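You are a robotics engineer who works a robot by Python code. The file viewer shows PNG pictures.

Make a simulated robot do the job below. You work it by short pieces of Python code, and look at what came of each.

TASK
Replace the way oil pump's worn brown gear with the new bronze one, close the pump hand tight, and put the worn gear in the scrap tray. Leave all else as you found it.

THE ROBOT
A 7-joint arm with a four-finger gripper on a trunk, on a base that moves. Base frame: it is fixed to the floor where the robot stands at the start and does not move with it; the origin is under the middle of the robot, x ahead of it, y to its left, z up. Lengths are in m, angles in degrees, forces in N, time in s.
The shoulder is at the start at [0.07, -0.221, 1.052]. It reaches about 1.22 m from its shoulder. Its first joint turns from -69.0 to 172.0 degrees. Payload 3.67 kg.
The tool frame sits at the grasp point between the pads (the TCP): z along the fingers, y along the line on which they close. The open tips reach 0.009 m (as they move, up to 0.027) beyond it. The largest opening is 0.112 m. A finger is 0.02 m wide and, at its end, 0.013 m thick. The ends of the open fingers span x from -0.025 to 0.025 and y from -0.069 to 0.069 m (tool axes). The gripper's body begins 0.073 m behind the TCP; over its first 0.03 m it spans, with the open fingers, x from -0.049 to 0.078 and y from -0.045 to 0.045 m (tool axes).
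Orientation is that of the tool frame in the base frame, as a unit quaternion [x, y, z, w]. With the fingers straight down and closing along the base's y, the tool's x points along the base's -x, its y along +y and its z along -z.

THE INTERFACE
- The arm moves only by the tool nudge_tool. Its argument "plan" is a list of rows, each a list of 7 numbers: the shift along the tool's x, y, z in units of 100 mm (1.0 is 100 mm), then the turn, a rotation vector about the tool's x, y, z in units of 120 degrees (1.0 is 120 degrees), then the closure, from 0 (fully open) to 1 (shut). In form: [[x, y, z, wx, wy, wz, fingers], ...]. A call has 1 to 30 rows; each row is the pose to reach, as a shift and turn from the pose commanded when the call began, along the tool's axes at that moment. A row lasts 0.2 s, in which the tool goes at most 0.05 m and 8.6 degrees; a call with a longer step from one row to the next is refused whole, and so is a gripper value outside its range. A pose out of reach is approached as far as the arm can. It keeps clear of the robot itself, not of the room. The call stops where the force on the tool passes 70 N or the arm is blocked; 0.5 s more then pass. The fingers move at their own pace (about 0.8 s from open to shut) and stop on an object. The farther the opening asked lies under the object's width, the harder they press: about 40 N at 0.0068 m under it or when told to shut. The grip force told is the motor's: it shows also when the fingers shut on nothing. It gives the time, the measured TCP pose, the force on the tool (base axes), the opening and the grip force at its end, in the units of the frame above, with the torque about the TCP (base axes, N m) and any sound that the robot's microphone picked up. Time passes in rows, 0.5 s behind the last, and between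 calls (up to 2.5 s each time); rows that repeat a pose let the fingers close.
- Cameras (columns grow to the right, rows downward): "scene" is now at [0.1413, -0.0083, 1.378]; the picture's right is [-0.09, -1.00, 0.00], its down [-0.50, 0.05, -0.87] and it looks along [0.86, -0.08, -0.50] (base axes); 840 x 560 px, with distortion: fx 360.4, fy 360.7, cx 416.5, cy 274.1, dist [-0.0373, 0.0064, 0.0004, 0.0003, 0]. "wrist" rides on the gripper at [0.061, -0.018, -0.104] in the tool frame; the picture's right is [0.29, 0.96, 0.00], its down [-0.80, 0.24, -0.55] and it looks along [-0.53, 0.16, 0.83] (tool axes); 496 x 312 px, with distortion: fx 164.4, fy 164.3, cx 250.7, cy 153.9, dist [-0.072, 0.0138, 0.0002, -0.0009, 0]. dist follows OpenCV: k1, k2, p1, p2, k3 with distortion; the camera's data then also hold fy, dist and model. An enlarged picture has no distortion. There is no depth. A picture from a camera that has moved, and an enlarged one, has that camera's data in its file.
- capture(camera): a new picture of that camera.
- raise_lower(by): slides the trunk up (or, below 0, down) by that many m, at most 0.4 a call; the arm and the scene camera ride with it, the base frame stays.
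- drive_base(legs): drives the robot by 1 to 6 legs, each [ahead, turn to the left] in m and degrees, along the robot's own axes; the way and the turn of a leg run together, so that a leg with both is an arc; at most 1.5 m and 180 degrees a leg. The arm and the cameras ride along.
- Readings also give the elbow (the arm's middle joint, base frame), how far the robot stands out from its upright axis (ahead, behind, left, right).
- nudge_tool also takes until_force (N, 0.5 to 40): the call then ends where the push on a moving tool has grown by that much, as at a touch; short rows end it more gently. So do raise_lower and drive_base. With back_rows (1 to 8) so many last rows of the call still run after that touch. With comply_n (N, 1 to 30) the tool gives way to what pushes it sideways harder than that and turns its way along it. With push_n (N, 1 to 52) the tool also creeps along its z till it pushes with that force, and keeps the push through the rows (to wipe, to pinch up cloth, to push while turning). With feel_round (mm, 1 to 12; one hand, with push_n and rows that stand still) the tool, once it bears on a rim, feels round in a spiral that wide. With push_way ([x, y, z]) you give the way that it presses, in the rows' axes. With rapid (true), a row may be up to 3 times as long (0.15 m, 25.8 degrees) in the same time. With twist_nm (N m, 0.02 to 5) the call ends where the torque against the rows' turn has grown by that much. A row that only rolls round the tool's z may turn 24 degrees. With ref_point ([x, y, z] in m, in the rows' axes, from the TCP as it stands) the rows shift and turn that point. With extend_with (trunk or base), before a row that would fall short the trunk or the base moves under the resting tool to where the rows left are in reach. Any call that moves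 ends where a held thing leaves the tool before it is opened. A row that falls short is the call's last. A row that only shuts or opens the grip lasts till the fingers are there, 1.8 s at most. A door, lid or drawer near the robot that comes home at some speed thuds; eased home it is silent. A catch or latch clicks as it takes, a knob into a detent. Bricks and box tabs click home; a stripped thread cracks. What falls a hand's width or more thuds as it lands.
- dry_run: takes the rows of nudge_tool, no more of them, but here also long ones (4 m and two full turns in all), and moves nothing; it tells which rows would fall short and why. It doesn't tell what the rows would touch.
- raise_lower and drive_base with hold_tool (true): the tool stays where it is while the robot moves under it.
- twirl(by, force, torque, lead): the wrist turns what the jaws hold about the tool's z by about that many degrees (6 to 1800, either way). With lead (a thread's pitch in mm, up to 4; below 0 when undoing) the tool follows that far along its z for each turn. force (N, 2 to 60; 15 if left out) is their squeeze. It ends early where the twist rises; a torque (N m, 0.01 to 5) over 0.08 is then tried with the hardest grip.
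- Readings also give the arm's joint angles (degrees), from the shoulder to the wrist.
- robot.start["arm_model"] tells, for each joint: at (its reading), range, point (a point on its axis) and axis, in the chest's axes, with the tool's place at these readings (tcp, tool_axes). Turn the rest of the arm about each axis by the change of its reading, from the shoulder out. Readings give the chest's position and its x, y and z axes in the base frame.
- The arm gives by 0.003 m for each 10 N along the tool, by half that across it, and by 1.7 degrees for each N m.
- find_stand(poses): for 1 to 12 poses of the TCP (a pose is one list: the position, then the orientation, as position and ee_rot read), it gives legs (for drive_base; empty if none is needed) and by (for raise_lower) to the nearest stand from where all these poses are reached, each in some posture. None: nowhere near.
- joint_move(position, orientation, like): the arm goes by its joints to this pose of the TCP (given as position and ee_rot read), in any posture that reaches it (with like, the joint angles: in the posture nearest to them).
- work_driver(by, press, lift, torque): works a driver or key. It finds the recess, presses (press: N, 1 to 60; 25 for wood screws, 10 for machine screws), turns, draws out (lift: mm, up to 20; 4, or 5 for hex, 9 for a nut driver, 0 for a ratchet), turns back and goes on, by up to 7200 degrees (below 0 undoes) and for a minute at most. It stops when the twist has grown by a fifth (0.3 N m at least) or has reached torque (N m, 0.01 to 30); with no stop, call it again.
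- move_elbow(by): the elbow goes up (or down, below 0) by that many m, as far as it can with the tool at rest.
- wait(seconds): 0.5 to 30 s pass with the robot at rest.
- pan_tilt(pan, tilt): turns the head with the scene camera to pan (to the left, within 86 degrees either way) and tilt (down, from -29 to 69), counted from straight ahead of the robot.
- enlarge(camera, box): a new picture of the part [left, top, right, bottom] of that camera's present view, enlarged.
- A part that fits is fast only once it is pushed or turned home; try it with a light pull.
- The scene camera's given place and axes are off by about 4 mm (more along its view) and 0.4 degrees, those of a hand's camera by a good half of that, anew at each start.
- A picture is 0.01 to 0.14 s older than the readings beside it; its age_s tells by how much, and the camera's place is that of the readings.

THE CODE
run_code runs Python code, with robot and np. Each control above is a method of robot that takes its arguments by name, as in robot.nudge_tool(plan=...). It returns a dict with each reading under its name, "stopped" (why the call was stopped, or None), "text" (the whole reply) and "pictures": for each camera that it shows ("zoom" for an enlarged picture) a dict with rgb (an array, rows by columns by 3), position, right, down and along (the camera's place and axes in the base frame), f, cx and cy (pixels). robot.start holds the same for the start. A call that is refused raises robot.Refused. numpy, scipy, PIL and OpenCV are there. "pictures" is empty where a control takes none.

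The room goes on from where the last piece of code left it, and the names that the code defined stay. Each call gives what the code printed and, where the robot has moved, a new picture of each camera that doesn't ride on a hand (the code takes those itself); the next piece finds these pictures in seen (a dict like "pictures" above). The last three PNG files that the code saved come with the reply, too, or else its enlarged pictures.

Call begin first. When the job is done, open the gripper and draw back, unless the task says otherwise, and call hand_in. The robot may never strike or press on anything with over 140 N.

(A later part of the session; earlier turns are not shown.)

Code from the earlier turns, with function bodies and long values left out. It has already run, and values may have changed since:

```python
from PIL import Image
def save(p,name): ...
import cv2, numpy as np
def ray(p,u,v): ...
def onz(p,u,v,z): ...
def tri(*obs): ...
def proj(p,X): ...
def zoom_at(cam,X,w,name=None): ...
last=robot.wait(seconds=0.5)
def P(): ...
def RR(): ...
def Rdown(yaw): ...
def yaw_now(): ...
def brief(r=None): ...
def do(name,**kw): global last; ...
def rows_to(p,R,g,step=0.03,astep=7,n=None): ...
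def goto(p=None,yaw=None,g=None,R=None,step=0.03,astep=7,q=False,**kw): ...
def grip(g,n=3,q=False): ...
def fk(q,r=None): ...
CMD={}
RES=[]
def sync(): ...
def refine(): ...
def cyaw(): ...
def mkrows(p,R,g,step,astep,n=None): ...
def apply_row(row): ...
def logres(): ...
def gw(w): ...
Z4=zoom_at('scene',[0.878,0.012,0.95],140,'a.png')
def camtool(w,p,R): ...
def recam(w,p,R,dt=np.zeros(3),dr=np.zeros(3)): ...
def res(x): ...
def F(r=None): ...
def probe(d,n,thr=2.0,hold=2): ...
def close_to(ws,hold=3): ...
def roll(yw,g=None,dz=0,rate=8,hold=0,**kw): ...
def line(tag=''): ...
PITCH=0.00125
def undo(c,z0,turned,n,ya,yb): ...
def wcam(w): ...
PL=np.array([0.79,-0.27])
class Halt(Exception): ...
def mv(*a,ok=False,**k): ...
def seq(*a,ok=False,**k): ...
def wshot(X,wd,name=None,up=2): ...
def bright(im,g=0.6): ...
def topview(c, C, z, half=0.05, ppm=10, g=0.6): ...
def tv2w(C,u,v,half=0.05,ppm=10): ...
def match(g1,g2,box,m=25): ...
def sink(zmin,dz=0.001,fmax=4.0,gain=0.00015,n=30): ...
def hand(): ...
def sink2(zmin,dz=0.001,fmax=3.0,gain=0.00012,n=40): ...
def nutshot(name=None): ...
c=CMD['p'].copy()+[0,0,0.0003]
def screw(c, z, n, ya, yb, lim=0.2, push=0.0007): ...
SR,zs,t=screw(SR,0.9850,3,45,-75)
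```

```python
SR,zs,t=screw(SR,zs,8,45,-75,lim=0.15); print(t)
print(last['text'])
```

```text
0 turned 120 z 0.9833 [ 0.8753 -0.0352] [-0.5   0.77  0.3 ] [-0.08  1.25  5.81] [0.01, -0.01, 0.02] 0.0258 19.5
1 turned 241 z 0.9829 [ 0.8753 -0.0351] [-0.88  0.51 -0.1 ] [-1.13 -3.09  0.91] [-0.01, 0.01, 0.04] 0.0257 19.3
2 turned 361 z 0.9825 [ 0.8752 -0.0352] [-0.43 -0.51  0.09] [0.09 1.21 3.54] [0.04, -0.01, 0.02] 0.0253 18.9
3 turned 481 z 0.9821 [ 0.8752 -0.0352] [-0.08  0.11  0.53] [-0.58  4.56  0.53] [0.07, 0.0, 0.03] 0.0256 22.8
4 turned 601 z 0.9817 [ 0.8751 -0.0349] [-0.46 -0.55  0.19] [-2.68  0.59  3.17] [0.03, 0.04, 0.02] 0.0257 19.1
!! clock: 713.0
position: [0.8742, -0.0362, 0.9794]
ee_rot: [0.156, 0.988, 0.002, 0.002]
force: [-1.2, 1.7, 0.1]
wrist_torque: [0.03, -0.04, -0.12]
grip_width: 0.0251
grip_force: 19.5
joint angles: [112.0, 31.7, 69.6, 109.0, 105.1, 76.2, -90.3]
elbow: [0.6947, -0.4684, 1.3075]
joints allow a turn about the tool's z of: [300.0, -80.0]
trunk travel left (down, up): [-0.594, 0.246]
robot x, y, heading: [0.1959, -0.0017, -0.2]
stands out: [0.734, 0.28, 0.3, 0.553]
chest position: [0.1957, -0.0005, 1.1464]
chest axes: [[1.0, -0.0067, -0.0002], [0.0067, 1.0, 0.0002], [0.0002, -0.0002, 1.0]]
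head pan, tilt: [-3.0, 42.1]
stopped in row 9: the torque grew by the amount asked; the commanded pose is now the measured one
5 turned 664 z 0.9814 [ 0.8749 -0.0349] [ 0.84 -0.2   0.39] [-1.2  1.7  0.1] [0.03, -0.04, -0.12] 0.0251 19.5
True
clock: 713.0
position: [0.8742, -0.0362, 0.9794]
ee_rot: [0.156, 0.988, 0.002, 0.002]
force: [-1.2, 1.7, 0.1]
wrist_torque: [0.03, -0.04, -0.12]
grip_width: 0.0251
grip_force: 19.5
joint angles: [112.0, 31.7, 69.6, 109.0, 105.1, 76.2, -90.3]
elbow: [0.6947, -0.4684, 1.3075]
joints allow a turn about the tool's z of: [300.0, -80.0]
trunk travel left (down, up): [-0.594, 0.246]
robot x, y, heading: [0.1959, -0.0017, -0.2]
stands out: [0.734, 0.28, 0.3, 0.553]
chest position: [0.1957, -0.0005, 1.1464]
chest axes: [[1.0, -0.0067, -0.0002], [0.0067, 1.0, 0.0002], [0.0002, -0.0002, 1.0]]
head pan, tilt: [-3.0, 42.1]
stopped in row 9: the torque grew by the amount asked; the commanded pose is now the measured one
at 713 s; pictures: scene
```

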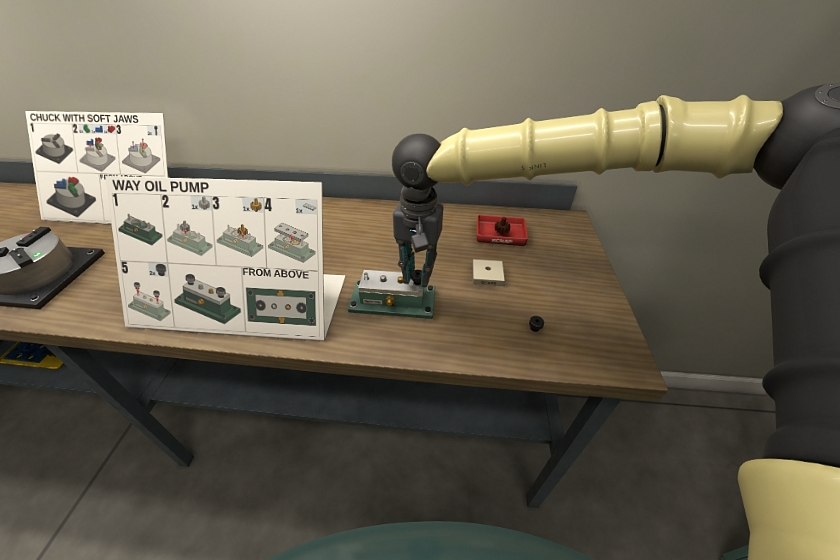

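```python
mv(g=gw(0.035),hold=1,q=True); c=CMD['p'].copy()+[0,0,0.001]; mv(c,yaw=10,q=True,hold=1)
mv(g=1.0,hold=4,q=True); line()
def tighten(target,maxdeg=40,step=1.5):
    y0=cyaw(); ym=yaw_now(); T=[]
    while y0-cyaw()<maxdeg:
        roll(cyaw()-step,hold=2); t=last['wrist_torque'][2]; T.append(t)
        print('  cmd %.1f meas %.1f'%(y0-cyaw(),ym-yaw_now()),t,F(),last['grip_width'],last['grip_force'])
        if t>=target: return True
    return False
print(tighten(0.45,maxdeg=24))
A1=zoom_at('scene',[0.871,-0.041,0.965],70,'a.png')
```

```text
z 0.9804 yaw 10.6 [-1.26  0.67  0.47] [0.03, 0.0, 0.12] 0.0253 39.8 []
  cmd 1.5 meas 1.4 0.13 [-1.15  1.63  0.59] 0.0253 39.8
  cmd 3.0 meas 3.1 0.14 [-0.99  1.45  0.88] 0.0253 40.1
  cmd 4.5 meas 4.4 0.14 [-0.64 -1.14  3.79] 0.0253 39.8
  cmd 6.0 meas 6.1 0.15 [-1.1  -2.46  3.97] 0.0253 39.7
  cmd 7.5 meas 7.6 0.17 [-1.13 -2.31  3.48] 0.0253 40.1
  cmd 9.0 meas 8.6 0.2 [-0.56  0.48  0.63] 0.0253 39.9
  cmd 10.5 meas 10.4 0.2 [-0.01  0.28  3.04] 0.0253 39.6
  cmd 12.0 meas 11.7 0.17 [-0.27  0.81  0.44] 0.0253 39.7
  cmd 13.5 meas 13.5 0.18 [-0.65  2.03  0.45] 0.0253 39.6
  cmd 15.0 meas 14.7 0.2 [-0.68 -1.97  3.05] 0.0253 39.9
  cmd 16.5 meas 16.5 0.2 [-0.74 -2.58  2.75] 0.0253 39.5
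  cmd 18.0 meas 17.7 0.16 [-0.97 -2.59  2.54] 0.0253 39.9
  cmd 19.5 meas 19.2 0.18 [-0.18 -0.01  0.61] 0.0253 40.0
  cmd 21.0 meas 20.9 0.23 [-1.17 -1.74  1.36] 0.0253 40.0
  cmd 22.5 meas 22.1 0.21 [ 2.89 -0.01  0.37] 0.0253 40.6
  cmd 24.0 meas 23.9 0.19 [-0.14  1.16  0.72] 0.0253 40.3
False
at 727 s; pictures: scene, a.png
```

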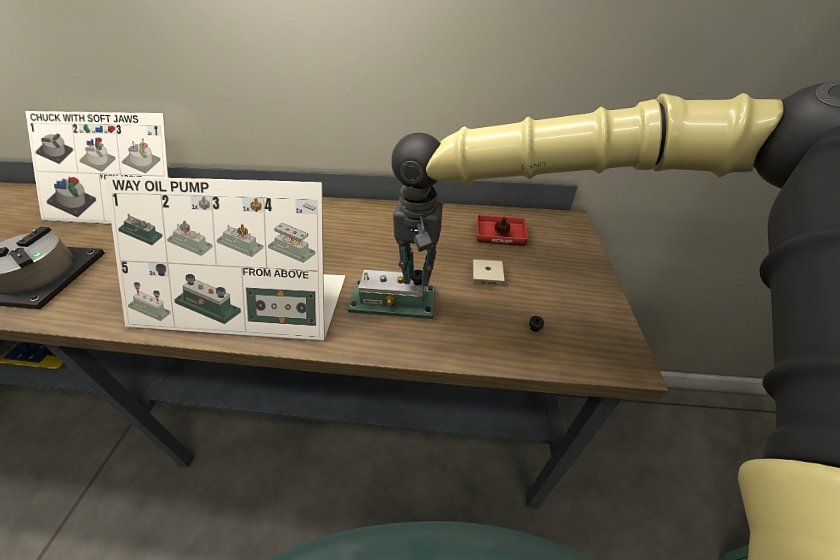

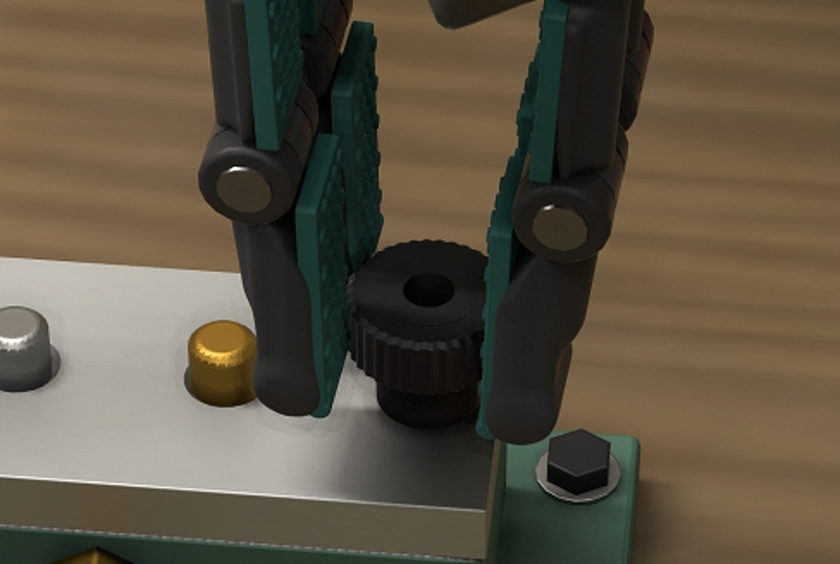

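```python
n0=nutshot()
print(tighten(0.42,maxdeg=60,step=3))
n1=nutshot(); Image.fromarray(np.hstack([n0,n1])).save('a.png')
```

```text
cmd 3.0 meas 3.1 0.23 [-0.35  1.64  0.81] 0.0253 39.9
  cmd 6.0 meas 5.8 0.28 [-0.68  1.16  1.2 ] 0.0253 39.8
  cmd 9.0 meas 8.9 0.29 [-0.78  1.73  0.18] 0.0255 40.1
  cmd 12.0 meas 11.9 0.34 [-0.82  1.29  0.39] 0.0255 40.0
  cmd 15.0 meas 14.9 0.32 [-1.37  1.15 -0.09] 0.0255 39.6
  cmd 18.0 meas 17.7 0.36 [-1.09  0.87  0.17] 0.0255 39.6
  cmd 21.0 meas 20.8 0.36 [-0.97  1.27 -0.26] 0.0255 39.4
  cmd 24.0 meas 23.7 0.34 [-0.89  1.65  0.  ] 0.0255 40.1
  cmd 27.0 meas 26.6 0.34 [1.9  1.24 0.26] 0.0255 40.1
  cmd 30.0 meas 29.5 0.34 [2.73 2.65 0.12] 0.0255 39.5
  cmd 33.0 meas 32.5 0.39 [-0.01  1.7   3.26] 0.0255 39.6
  cmd 36.0 meas 35.7 0.48 [0.17 2.18 1.12] 0.0255 39.9
True
at 736 s; pictures: scene, a.png
```

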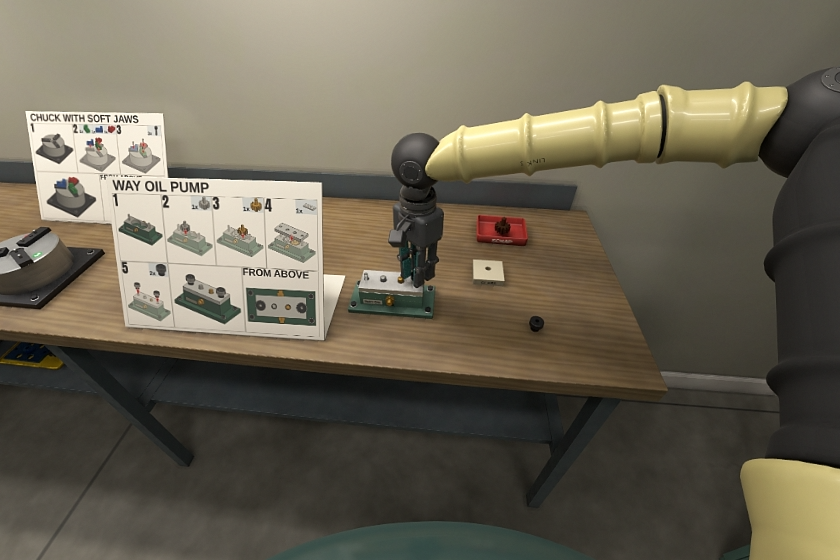

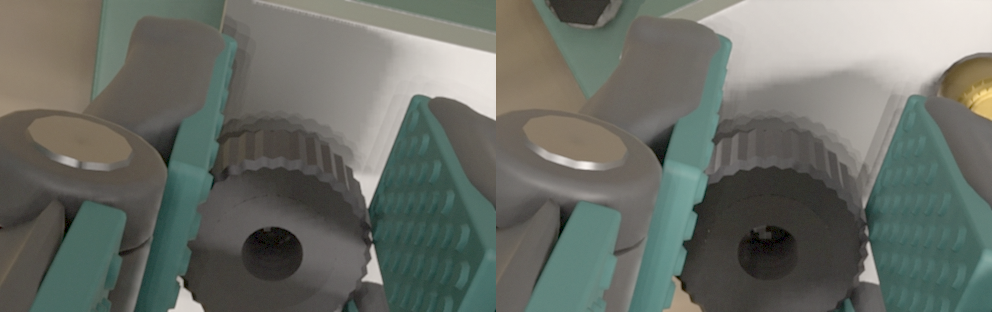

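```python
mv(g=gw(0.036),hold=2,q=True); line()
mv(d=[0,0,0.04],step=0.008,q=True); RES.clear()
mv([0.84,-0.13,1.02],yaw=-9.5,g=gw(0.05),q=True,hold=1); mv([*PL,1.02],q=True,hold=1)
for z in [1.0,0.98,0.97]: mv([*PL,z],q=True,hold=1)
refine()
mv([*PL,0.96],yaw=-9.5,hold=2)
Wn=wshot([*PL,0.904],84)
Image.fromarray(topview(Wn,PL,0.9065,half=0.025,ppm=16,g=0.45)).save('c.png')
```

```text
z 0.9804 yaw -49.8 [-0.3   0.36  0.15] [0.01, 0.0, 0.0] 0.0355 0.1 []
refine 5 [2.3  0.46 1.66] [0.0304 0.0894 0.3247]
p [ 0.7896 -0.2697  0.9603] yaw -9.8 tilt [-0.11  0.01] F [-0.2, -0.2, -0.1] T [-0.03, 0.0, -0.01] w 0.0496 gf 0.1 stop None {'mean force': [0.06, -0.11, -0.13]}
   cmd [ 0.79 -0.27  0.96] res mm [-0.4  0.3  0.3]
at 745 s; pictures: scene, c.png
```

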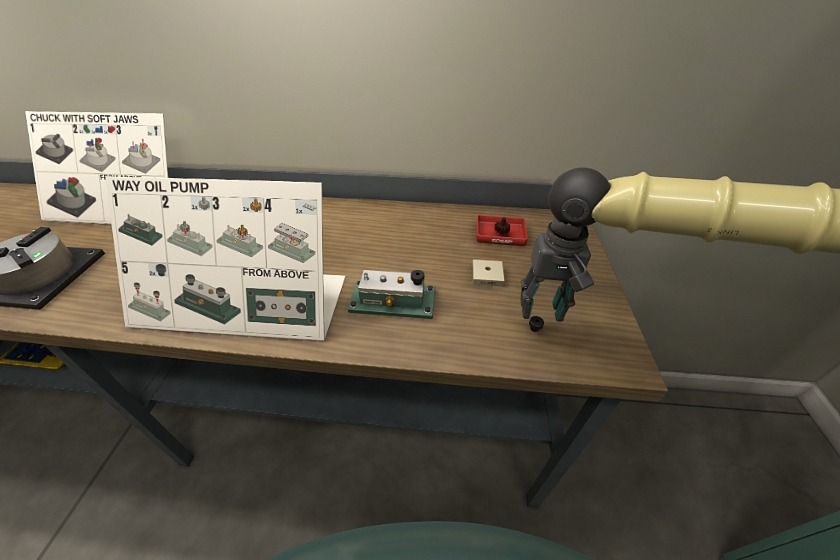

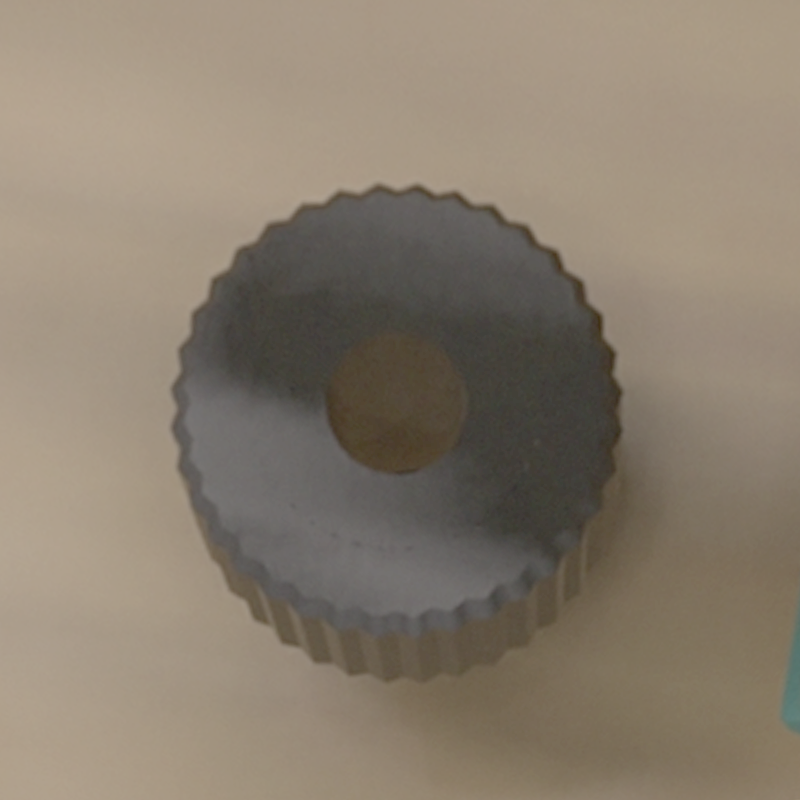

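```python
pn=tv2w(PL,397,404,half=0.025,ppm=16); print(pn)
mv([*pn,0.94],g=gw(0.038),hold=1,q=True); mv([*pn,0.9218],step=0.005,hold=2,q=True); line()
close_to([0.030,0.0205])
mv(d=[0,0,0.006],step=0.002,hold=2,q=True); line()
n0=nutshot()
mv([*pn,1.02],step=0.01,hold=1,q=True)
SL=np.array([0.8928,0.0720])
mv([0.882,0.0,1.02],step=0.01,q=True)
mv([*SL,1.012],step=0.008,hold=2); line()
n1=nutshot()
Image.fromarray(np.hstack([n0,n1])).save('c.png')
Ws=wshot([*SL,0.965],100,'a.png')
A1=zoom_at('scene',[0.888,0.066,0.965],70,'b.png')
```

```text
[ 0.7897 -0.2698]
 z 0.9218 yaw -9.8 [ 0.26 -0.11  0.09] [0.01, 0.0, -0.01] 0.0376 0.0 []
  ask 0.03 w 0.0297 gf 0.1 F [0.11 0.29 0.09] T [-0.02, 0.01, -0.05]
  ask 0.0205 w 0.0256 gf 23.0 F [ 0.11 -0.19  0.3 ] T [0.03, -0.05, -0.03]
 z 0.9278 yaw -9.8 [ 0.21 -0.04 -0.27] [0.0, -0.03, -0.03] 0.0256 23.4 []
p [0.8923 0.0742 1.0091] yaw -9.8 tilt [-0.1   0.12] F [0.5, -0.2, -0.5] T [0.04, 0.02, 0.0] w 0.0256 gf 23.0 stop None {'mean force': [-0.07, 0.2, -0.45]}
   cmd [0.8928 0.072  1.012 ] res mm [-0.5  2.2 -2.9]
 z 1.0120 yaw -9.8 [-0.07  0.2  -0.45] [0.04, 0.02, 0.0] 0.0256 23.0 []
at 762 s; pictures: scene, c.png, a.png, b.png
```

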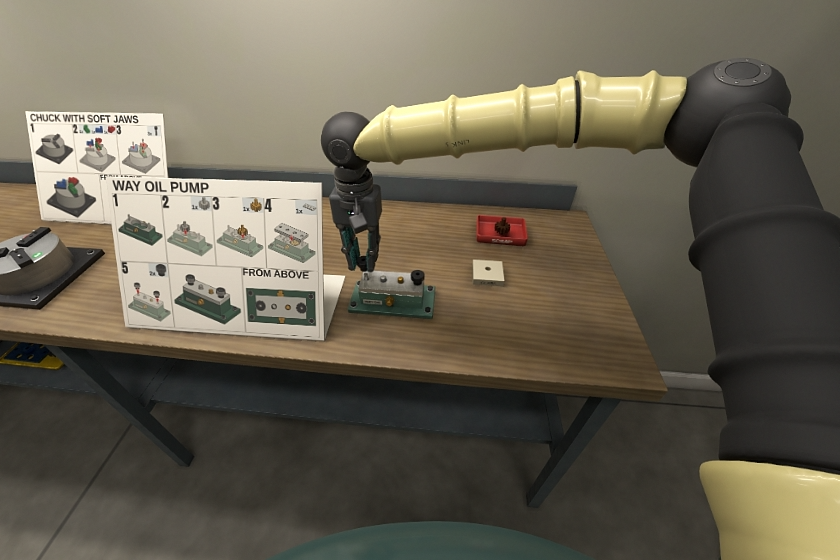

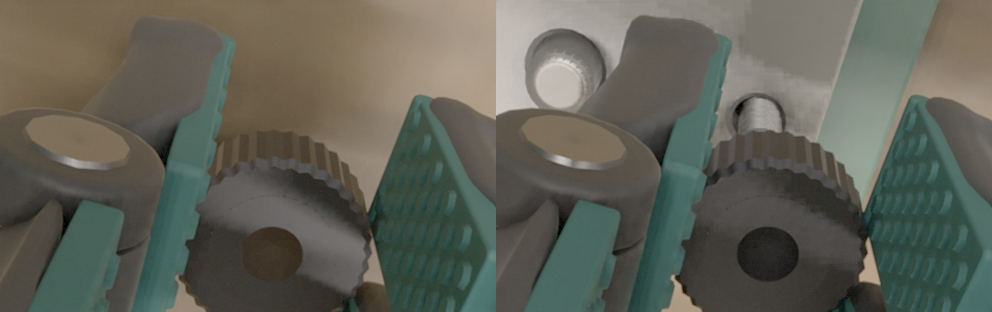

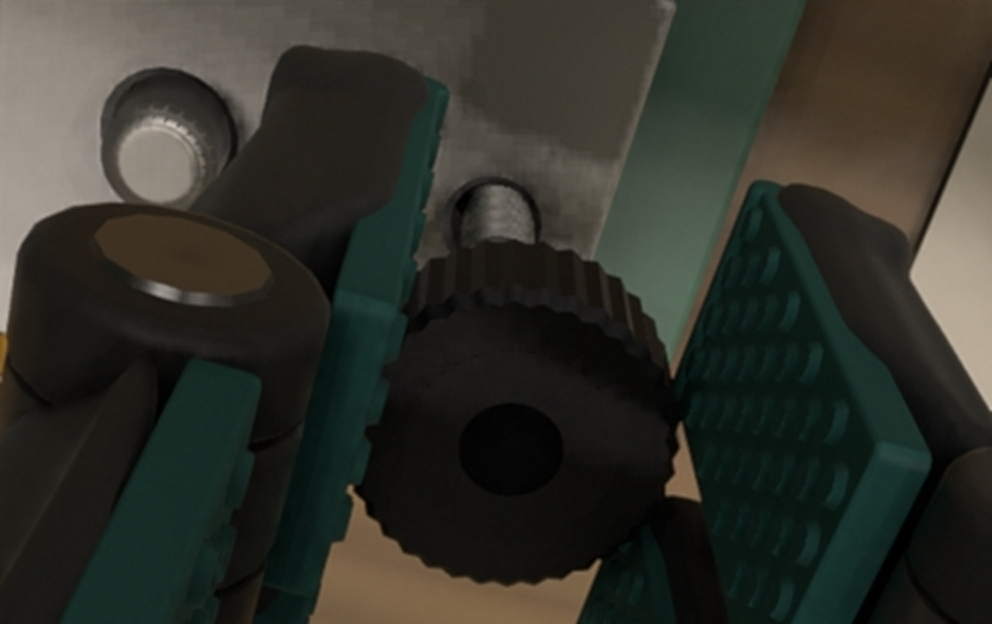

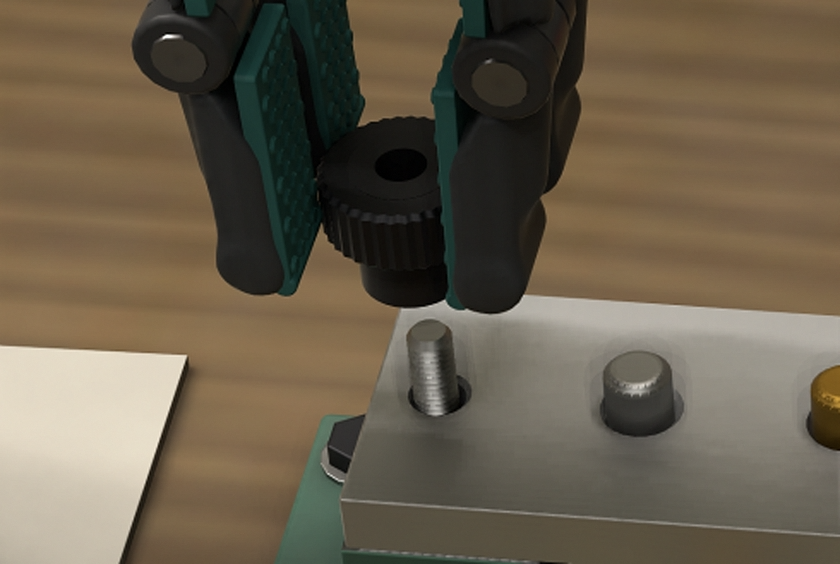

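```python
print('wrist nut',onz(Ws,511,449,0.9965),'stud',onz(Ws,499,217,0.9455),onz(Ws,499,217,0.9475))
for z in [0.992,0.993,0.994]: print('scene nut',onz(A1,401,164,z),onz(A1,412,271,z-0.024))
print('stud',onz(A1,428,331,0.9585),onz(A1,436,399,0.9425))
```

```text
wrist nut [0.8933 0.0719 0.9965] stud [0.8918 0.0707 0.9455] [0.8911 0.0706 0.9475]
scene nut [0.8897 0.067  0.992 ] [0.8899 0.0675 0.968 ]
scene nut [0.8885 0.0669 0.993 ] [0.8888 0.0674 0.969 ]
scene nut [0.8873 0.0667 0.994 ] [0.8876 0.0672 0.97  ]
stud [0.885  0.0655 0.9585] [0.8851 0.0656 0.9425]
at 762 s; pictures: none, as the robot has not moved
```

```python
SL=SL+[-0.001,-0.0014]
mv([*SL,1.002],step=0.004,hold=2,q=True); line()
A1=zoom_at('scene',[0.888,0.066,0.965],70,'b.png')
sink(0.990,fmax=2.0,n=14,gain=0.0002)
A1=zoom_at('scene',[0.888,0.066,0.965],70,'a.png')
```

```text
z 1.0020 yaw -9.8 [-0.12 -0.01 -0.59] [-0.04, -0.01, -0.01] 0.0256 23.6 []
   [0.8918 0.0706 1.001 ] [ 0.14  0.   -0.5 ] [0.01, 0.01, -0.02] 0.0256
   [0.8918 0.0706 1.    ] [-0.01 -0.29 -1.  ] [0.01, -0.04, -0.01] 0.0256
   [0.8918 0.0706 0.999 ] [ 0.17 -0.15 -0.72] [-0.01, -0.04, 0.03] 0.0256
   [0.8918 0.0706 0.998 ] [-0.16 -0.02 -0.39] [0.0, 0.02, -0.01] 0.0256
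   [0.8918 0.0706 0.997 ] [ 0.39  0.13 -0.25] [-0.01, -0.02, -0.03] 0.0256
   [0.8918 0.0706 0.996 ] [0.46 1.05 2.35] [0.04, -0.04, 0.04] 0.0256
   [0.8918 0.0708 0.996 ] [0.34 1.48 1.99] [0.07, -0.01, 0.03] 0.0256
   [0.8918 0.0711 0.995 ] [0.5  1.78 3.07] [0.09, -0.02, -0.01] 0.0256
   [0.8918 0.0715 0.995 ] [0.32 1.35 0.59] [0.01, -0.02, -0.03] 0.0256
   [0.8918 0.0717 0.994 ] [-0.26  0.27 -0.42] [0.01, 0.01, 0.0] 0.0256
   [0.8918 0.0717 0.993 ] [ 0.16 -0.06 -0.84] [0.03, 0.01, -0.02] 0.0256
   [0.8918 0.0717 0.992 ] [ 0.11 -0.26 -0.7 ] [0.01, 0.0, 0.01] 0.0256
   [0.8918 0.0717 0.991 ] [-0.48  0.16 -0.69] [0.0, 0.04, -0.02] 0.0256
   [0.8918 0.0717 0.99  ] [-0.24 -1.16 -0.76] [-0.07, -0.03, 0.04] 0.0256
at 776 s; pictures: scene, b.png, a.png
```

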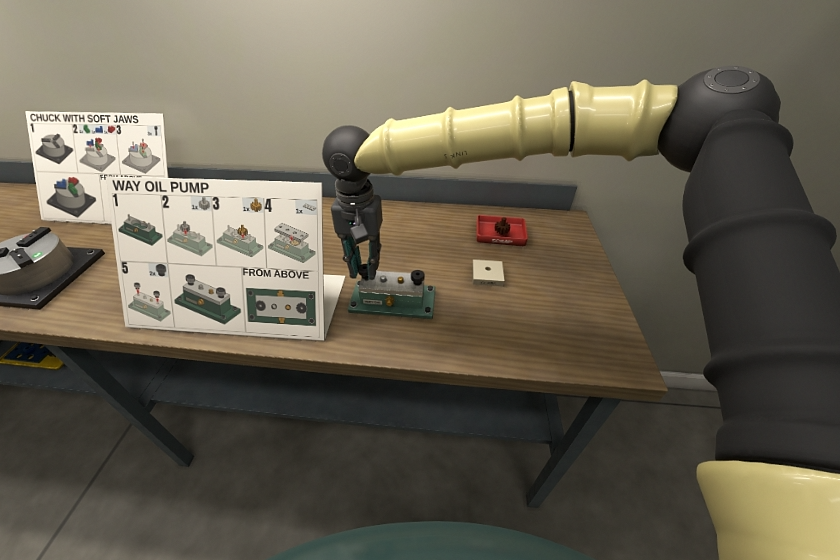

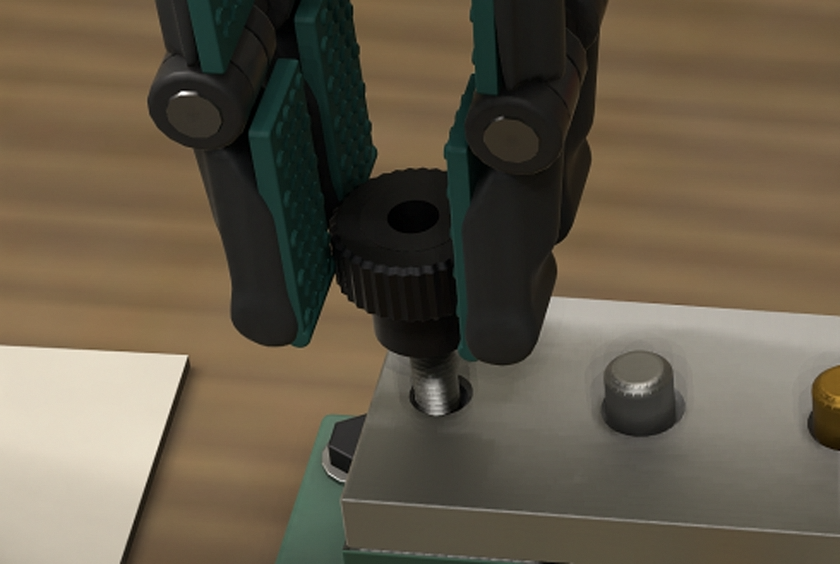

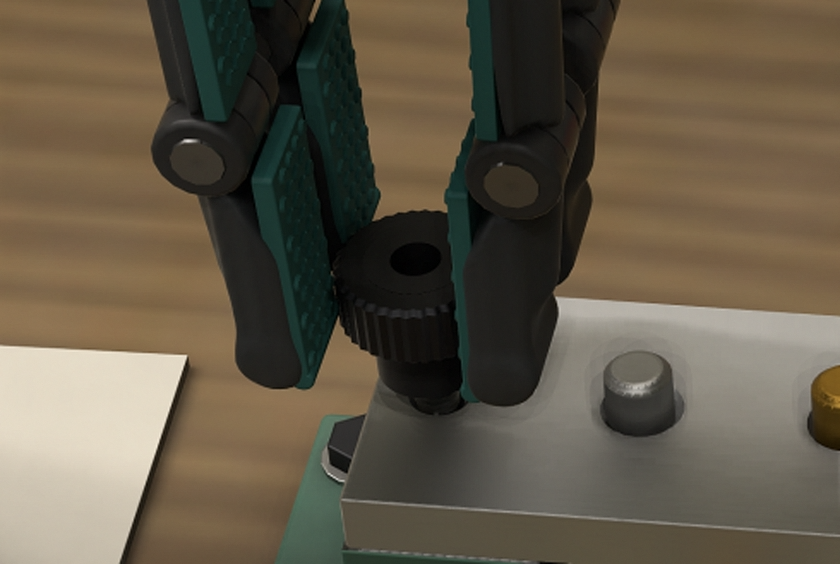

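```python
for i in range(8):
    f=F(); d=np.clip(f[:2]*0.00015,-0.0005,0.0005)*(np.abs(f[:2])>0.8)
    mv(d=[*d,-0.001],hold=3,q=True); print(CMD['p'],F())
    if F()[2]>1.8: break
SL=CMD['p'][:2].copy(); zs=CMD['p'][2]+0.0007
roll(-35,rate=6,hold=2); line()
SL,zs,t=screw(SL,zs,4,45,-35,lim=0.15); print(t)
if not t:
    mv(d=[0,0,0.003],hold=3,q=True); line('pull')
    mv(d=[0,0,-0.002],hold=1,q=True)
```

```text
[0.8918 0.0716 0.989 ] [-0.08  0.06 -0.72]
[0.8918 0.0716 0.988 ] [-1.3  -1.48 -1.76]
[0.8916 0.0713 0.987 ] [-0.98 -0.09  0.51]
[0.8915 0.0713 0.986 ] [-0.59  0.98  2.39]
 z 0.9860 yaw -35.0 [-0.38  0.95  0.21] [0.0, 0.0, 0.01] 0.0256 23.5 []
0 turned 80 z 0.9864 [0.8915 0.0713] [-0.14  0.22  0.39] [-0.16  1.71  2.6 ] [0.04, -0.01, 0.02] 0.0258 23.2
1 turned 160 z 0.9861 [0.8914 0.0715] [1.57 0.39 0.23] [2.67 1.18 0.04] [-0.04, 0.01, 0.04] 0.0252 22.4
2 turned 240 z 0.9859 [0.8917 0.0715] [ 1.05 -0.29  0.58] [ 2.66  1.8  -0.03] [-0.04, -0.01, 0.04] 0.0257 23.0
3 turned 321 z 0.9856 [0.8919 0.0716] [-0.78  1.04  0.45] [-1.01  1.07  0.09] [0.05, 0.01, 0.0] 0.0258 22.7
False
pull z 0.9879 yaw -35.0 [-1.77  1.58 -7.43] [0.04, -0.03, 0.03] 0.0258 23.4 []
at 810 s; pictures: scene
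```

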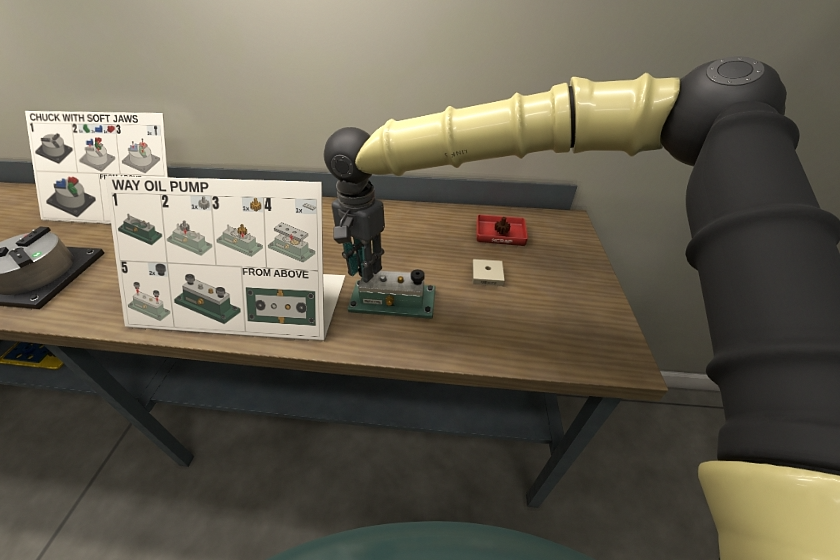

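```python
SL,zs,t=screw(SL,zs,13,45,-35,lim=0.15); print(t)
A1=zoom_at('scene',[0.888,0.066,0.965],70,'a.png')
```

```text
0 turned 80 z 0.9853 [0.8918 0.0718] [-1.47 -1.76  0.62] [2.45 0.05 2.72] [-0.02, -0.04, 0.05] 0.0253 23.0
1 turned 160 z 0.9850 [0.8919 0.0717] [-0.82  0.62 -0.15] [-1.39 -1.02  0.93] [-0.01, 0.01, 0.01] 0.0252 23.4
2 turned 241 z 0.9848 [0.8917 0.0716] [ 1.35 -1.57  0.22] [ 1.36 -2.21  2.91] [-0.04, 0.04, 0.07] 0.0254 23.3
3 turned 321 z 0.9845 [0.8919 0.0714] [0.09 0.47 0.29] [-1.15 -1.07  1.17] [-0.01, 0.0, 0.0] 0.0254 18.9
4 turned 401 z 0.9842 [0.8918 0.0714] [1.7  0.12 0.47] [-1.09 -0.78  1.12] [0.05, 0.02, 0.03] 0.0257 23.0
5 turned 481 z 0.9839 [0.8919 0.0713] [-0.65  0.86  0.34] [-0.96  0.71  0.46] [0.01, 0.0, -0.05] 0.0256 23.0
6 turned 561 z 0.9836 [0.8918 0.0714] [-1.05 -0.99  0.6 ] [-1.76 -1.81  0.63] [0.01, -0.04, 0.01] 0.0251 19.1
7 turned 641 z 0.9834 [0.8916 0.0713] [-0.36  0.36  0.21] [2.54 1.4  4.57] [-0.03, 0.03, 0.04] 0.0254 23.1
8 turned 722 z 0.9831 [0.8917 0.0714] [-0.39  0.59  0.23] [-0.75  1.41  1.4 ] [-0.01, 0.01, 0.03] 0.0256 19.4
!! clock: 878.4
position: [0.8906, 0.0719, 0.9828]
ee_rot: [-0.196, 0.981, 0.0, -0.001]
force: [-0.7, 1.3, -0.4]
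wrist_torque: [0.05, -0.01, -0.09]
grip_width: 0.0252
grip_force: 19.5
joint angles: [106.8, 21.0, 75.8, 100.6, 104.2, 79.4, -126.6]
elbow: [0.7418, -0.3798, 1.2837]
joints allow a turn about the tool's z of: [330.0, -40.0]
trunk travel left (down, up): [-0.595, 0.245]
robot x, y, heading: [0.1959, -0.0017, -0.2]
stands out: [0.749, 0.28, 0.3, 0.455]
chest position: [0.1953, -0.0013, 1.1472]
chest axes: [[1.0, -0.0067, -0.0001], [0.0067, 1.0, 0.0002], [0.0001, -0.0002, 1.0]]
head pan, tilt: [-3.0, 42.1]
stopped in row 4: the torque grew by the amount asked; the commanded pose is now the measured one
9 turned 744 z 0.9830 [0.8917 0.0715] [-0.89  0.95  0.71] [-0.7  1.3 -0.4] [0.05, -0.01, -0.09] 0.0252 19.5
True
at 878 s; pictures: scene, a.png
```

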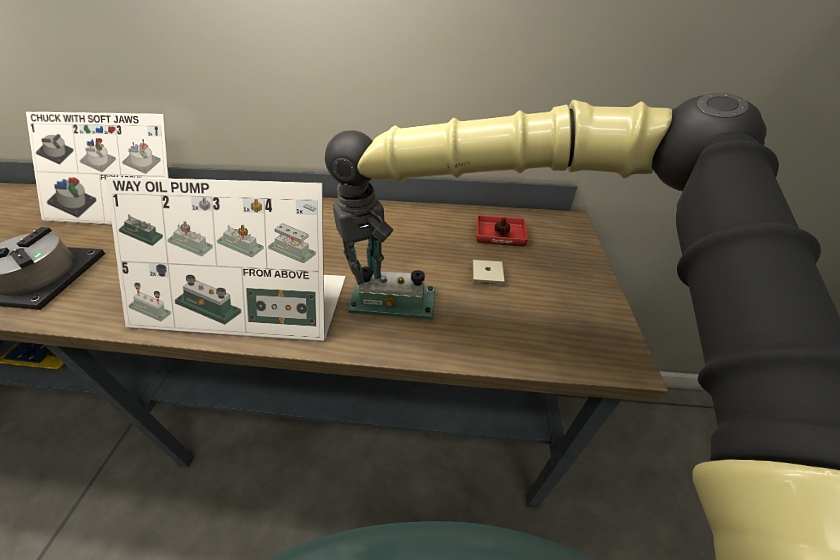

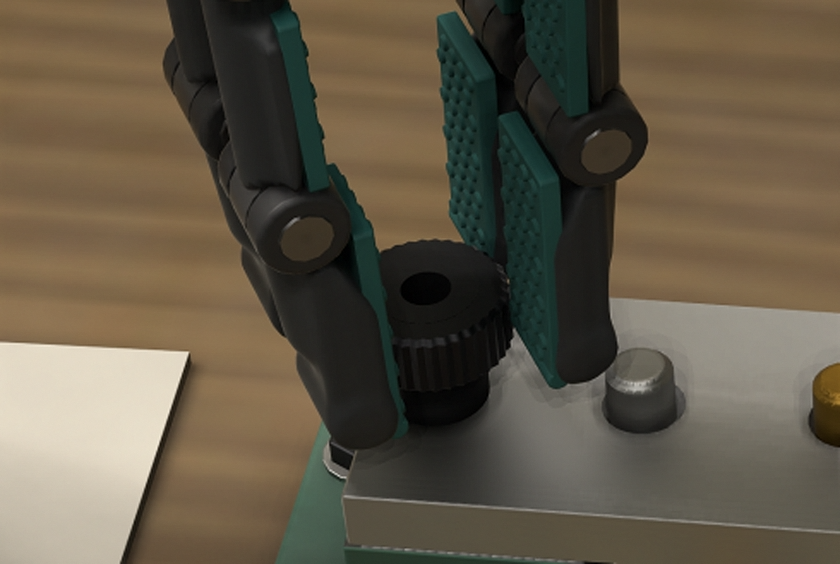

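```python
mv(g=gw(0.035),hold=1,q=True); mv(d=[0,0,0.0005],yaw=45,q=True,hold=1)
mv(g=1.0,hold=4,q=True); line()
print(tighten(0.44,maxdeg=78,step=3))
A1=zoom_at('scene',[0.888,0.066,0.965],70,'a.png')
```

```text
z 0.9833 yaw 45.0 [-1.23  0.8   0.47] [0.03, 0.0, -0.04] 0.0258 40.0 []
  cmd 3.0 meas 2.3 0.14 [-0.97  0.81  0.53] 0.0257 40.2
  cmd 6.0 meas 5.3 0.13 [-0.7   1.32  0.24] 0.0257 39.8
  cmd 9.0 meas 8.4 0.2 [-3.44  2.46 -0.12] 0.0257 39.7
  cmd 12.0 meas 11.2 0.17 [-1.32  1.5   0.46] 0.0257 40.4
  cmd 15.0 meas 14.2 0.18 [-1.09  1.63  0.44] 0.0257 39.7
  cmd 18.0 meas 17.6 0.22 [-3.57  0.9   0.61] 0.0257 40.1
  cmd 21.0 meas 20.3 0.15 [-0.73  0.59  0.24] 0.0257 39.0
  cmd 24.0 meas 23.5 0.21 [-0.84  0.54 -0.03] 0.0257 40.2
  cmd 27.0 meas 26.1 0.22 [-1.24  1.01  0.18] 0.0257 39.7
  cmd 30.0 meas 29.5 0.22 [-0.91  0.8   0.2 ] 0.0257 39.7
  cmd 33.0 meas 32.3 0.33 [-0.93 -2.02 -0.01] 0.0257 40.2
  cmd 36.0 meas 35.3 0.3 [-0.89  0.24  0.06] 0.0257 39.7
  cmd 39.0 meas 38.0 0.27 [-1.5   0.93 -0.23] 0.0257 39.7
  cmd 42.0 meas 41.4 0.19 [-3.35 -2.36  0.01] 0.0257 39.6
  cmd 45.0 meas 44.2 0.21 [-1.81 -0.38 -0.34] 0.0255 39.6
  cmd 48.0 meas 47.3 0.29 [-2.13 -2.06  0.44] 0.0255 40.1
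  cmd 51.0 meas 50.2 0.3 [-1.65 -2.58  0.64] 0.0255 39.8
  cmd 54.0 meas 53.2 0.35 [-1.67 -2.83  0.56] 0.0255 40.2
  cmd 57.0 meas 56.2 0.38 [-1.51 -0.29  0.45] 0.0258 39.6
  cmd 60.0 meas 58.9 0.37 [-2.63  0.72  0.9 ] 0.0258 39.6
  cmd 63.0 meas 62.1 0.42 [-0.98  0.81  0.75] 0.0258 40.1
  cmd 66.0 meas 64.8 0.44 [-0.81  0.74  0.81] 0.0258 40.2
True
at 898 s; pictures: scene, a.png
```

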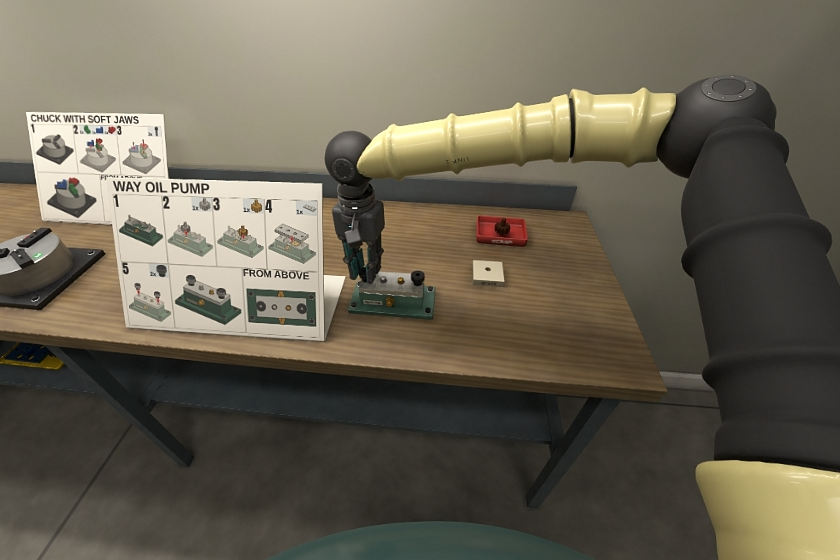

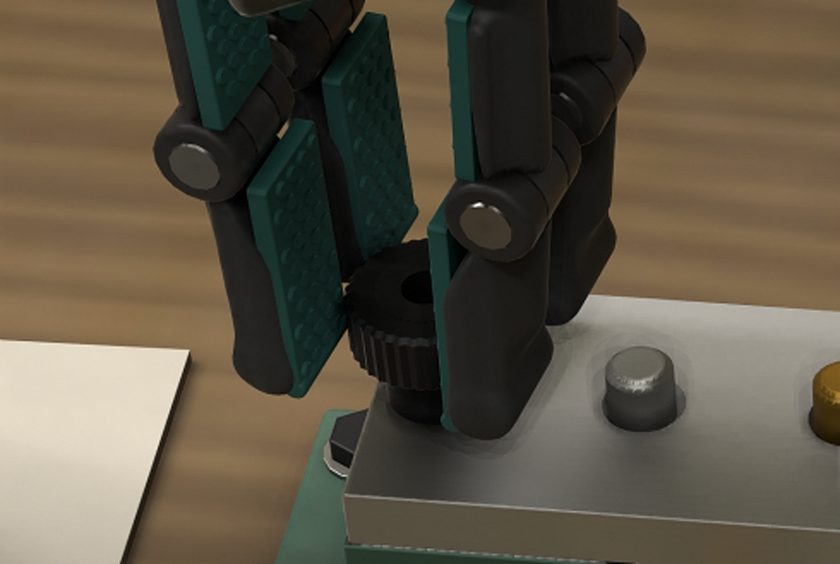

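```python
SLn=CMD['p'].copy()
mv(g=gw(0.036),hold=2,q=True); line()
mv(d=[0,0,0.03],step=0.008,q=True)
c=SLn[:2]-0.108*np.array([np.sin(np.radians(9.3)),np.cos(np.radians(9.3))])
mv([*c,1.02],yaw=-9.5,g=gw(0.045),step=0.015,hold=2)
Wn=wshot([*c,0.965],84)
Image.fromarray(topview(Wn,c,0.968,half=0.025,ppm=16,g=0.45)).save('c.png'); print(c)
```

```text
z 0.9833 yaw -20.7 [-0.27  0.26  0.21] [-0.01, -0.04, -0.02] 0.0358 0.1 []
p [ 0.8734 -0.0346  1.0204] yaw -9.1 tilt [0.13 0.22] F [0.1, 0.7, 0.5] T [-0.03, 0.01, 0.0] w 0.0456 gf 0.0 stop None {'mean force': [0.72, -0.59, 0.45]}
   cmd [ 0.8731 -0.0347  1.02  ] res mm [0.3 0.1 0.4]
[ 0.8731 -0.0347]
at 902 s; pictures: scene, c.png
```

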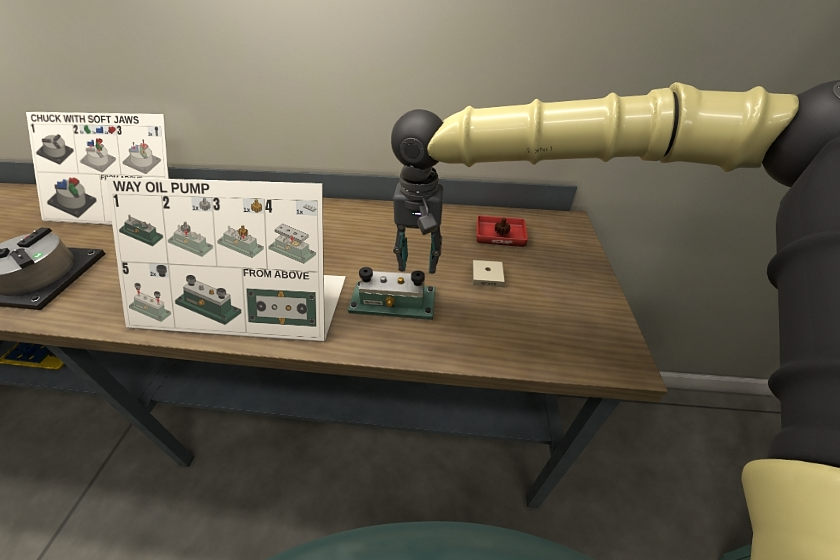

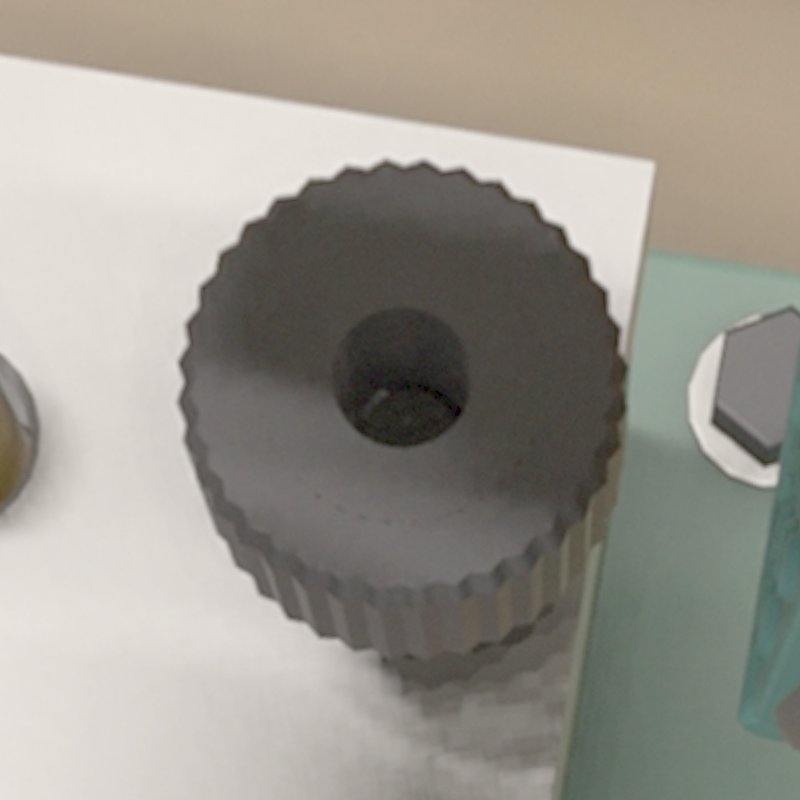

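```python
c2=tv2w(c,401,377,half=0.025,ppm=16)+[0.0003,0]
mv([*c2,0.995],g=gw(0.037),hold=1,q=True); mv([*c2,0.9825],step=0.004,hold=2,q=True); line()
mv(g=1.0,hold=4,q=True); line()
print(tighten(0.42,maxdeg=15,step=1.0))
mv(g=gw(0.037),hold=2,q=True); line()
mv(d=[0,0,0.04],step=0.008,q=True)
mv([0.86,-0.06,1.08],g=0.0,yaw=-9.5,hold=1,q=True)
Wf=wshot([0.884,0.018,0.95],170,'c.png')
mv([0.72,-0.22,1.20],hold=2)
A1=zoom_at('scene',[0.878,0.012,0.935],100,'a.png')
A2=zoom_at('scene',[1.04,-0.25,0.89],140,'b.png')
```

```text
z 0.9825 yaw -9.1 [ 0.08 -0.12 -0.49] [0.03, 0.02, 0.02] 0.0367 0.0 []
 z 0.9825 yaw -9.2 [-0.53 -1.28  0.76] [0.01, -0.02, -0.08] 0.0264 40.0 []
  cmd 1.0 meas 1.2 -0.04 [-1.45 -2.38  0.88] 0.0262 39.7
  cmd 2.0 meas 2.2 0.02 [-1.68  0.04  1.14] 0.0262 39.9
  cmd 3.0 meas 2.8 0.1 [-4.52 -1.29  0.62] 0.0262 40.3
  cmd 4.0 meas 3.8 0.08 [-4.61 -2.37  3.56] 0.0255 39.6
  cmd 5.0 meas 4.6 0.13 [-4.14  0.34  0.73] 0.0255 39.3
  cmd 6.0 meas 5.6 0.24 [-6.89  0.91  0.39] 0.0255 39.8
  cmd 7.0 meas 6.6 0.2 [-3.99  0.82  0.73] 0.0255 39.7
  cmd 8.0 meas 7.4 0.3 [-3.34  0.87  1.53] 0.0253 39.6
  cmd 9.0 meas 8.3 0.32 [-4.    0.75  1.28] 0.0253 39.6
  cmd 10.0 meas 9.2 0.36 [-3.53  0.73  0.8 ] 0.0255 39.7
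  cmd 11.0 meas 10.2 0.35 [-3.54  0.22  0.53] 0.0255 39.5
  cmd 12.0 meas 11.1 0.4 [-3.22  1.02  0.67] 0.0255 40.0
  cmd 13.0 meas 12.3 0.41 [-5.81  0.75  1.22] 0.0255 39.9
  cmd 14.0 meas 13.2 0.42 [-6.59 -3.03  1.21] 0.0255 39.7
True
 z 0.9825 yaw -22.3 [-0.51 -0.8   0.08] [0.04, 0.01, -0.01] 0.0366 0.0 []
p [ 0.7225 -0.2207  1.1986] yaw -9.3 tilt [0.12 0.1 ] F [-0.1, -0.1, -0.3] T [-0.02, 0.03, 0.02] w 0.1121 gf 0.0 stop None {'mean force': [-0.48, -0.83, 0.41]}
   cmd [ 0.72 -0.22  1.2 ] res mm [ 2.5 -0.7 -1.4]
at 922 s; pictures: scene, c.png, a.png, b.png
```

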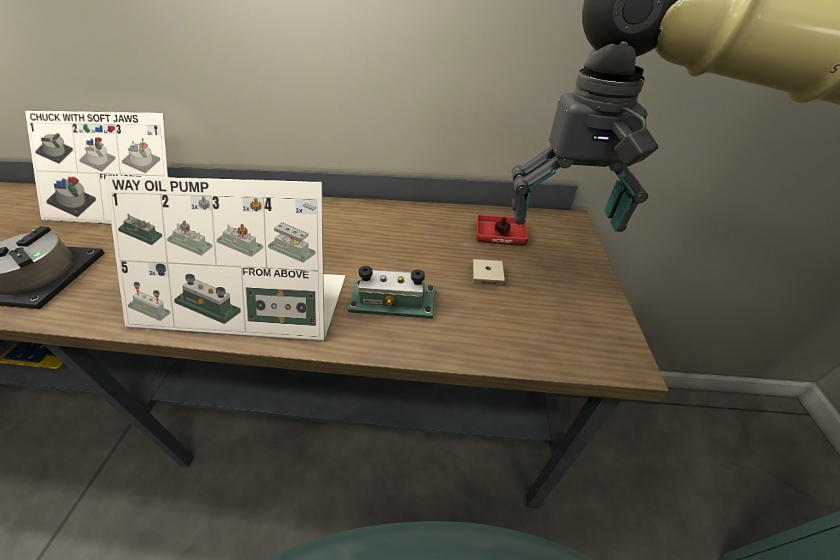

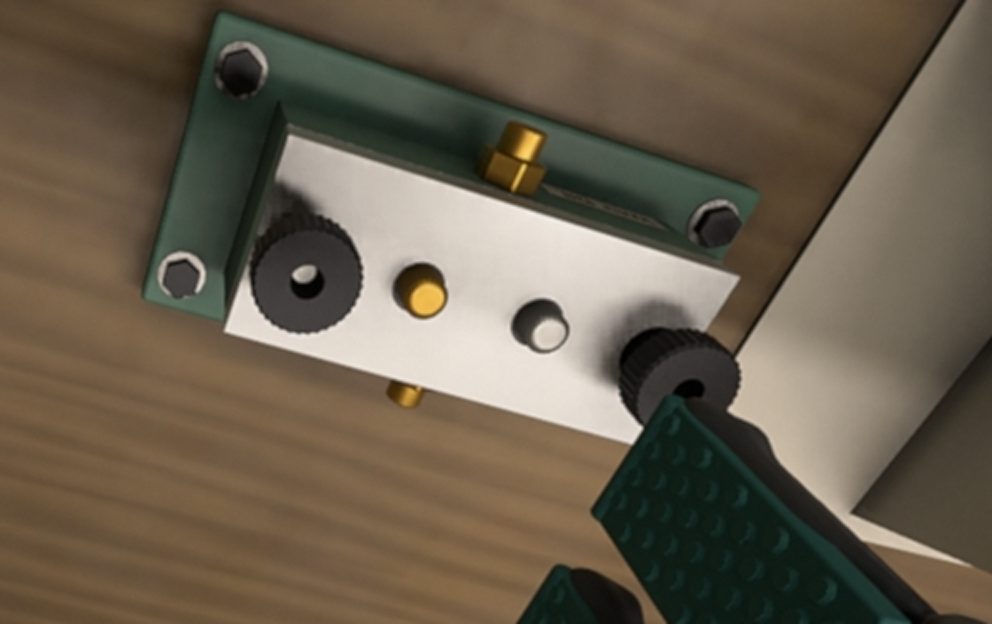

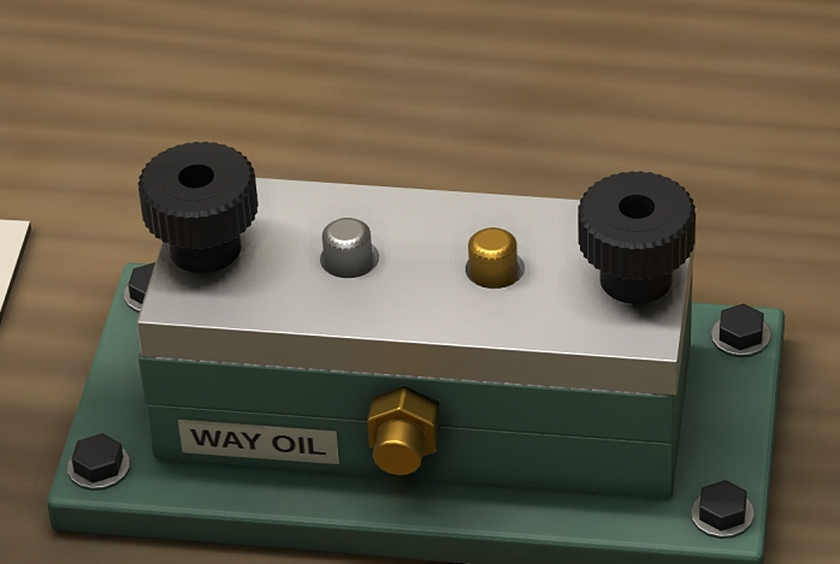

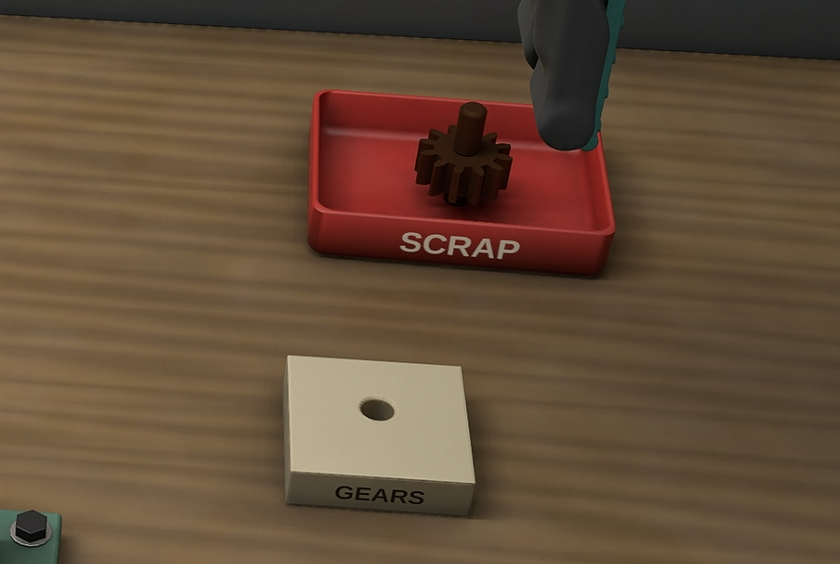

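```python
for k,a,b in [('nutL',(263,237),(196,176)),('nutR',(574,259),(637,206)),('boltFR',(636,466),(724,494)),('covFR',(601,369),(676,360))]:
    z={'boltFR':0.897,'covFR':0.9425}.get(k,0.965)
    print(k,(onz(A1,*b,z)-onz(Z4,*a,z))*1000)
Sf=seen['scene']
print('card corner',onz(Sf,322,182,1.147),onz(Sf,325,339,0.884))
```

```text
nutL [-0.3914  0.0089  0.    ]
nutR [-0.0561 -0.2167 -0.    ]
boltFR [ 1.8084 -0.2243  0.    ]
covFR [ 0.3982 -0.4435  0.    ]
card corner [0.9214 0.127  1.147 ] [0.7791 0.1477 0.884 ]
at 922 s; pictures: none, as the robot has not moved
```

Request:
hand_in()

```text
Handed in.
```

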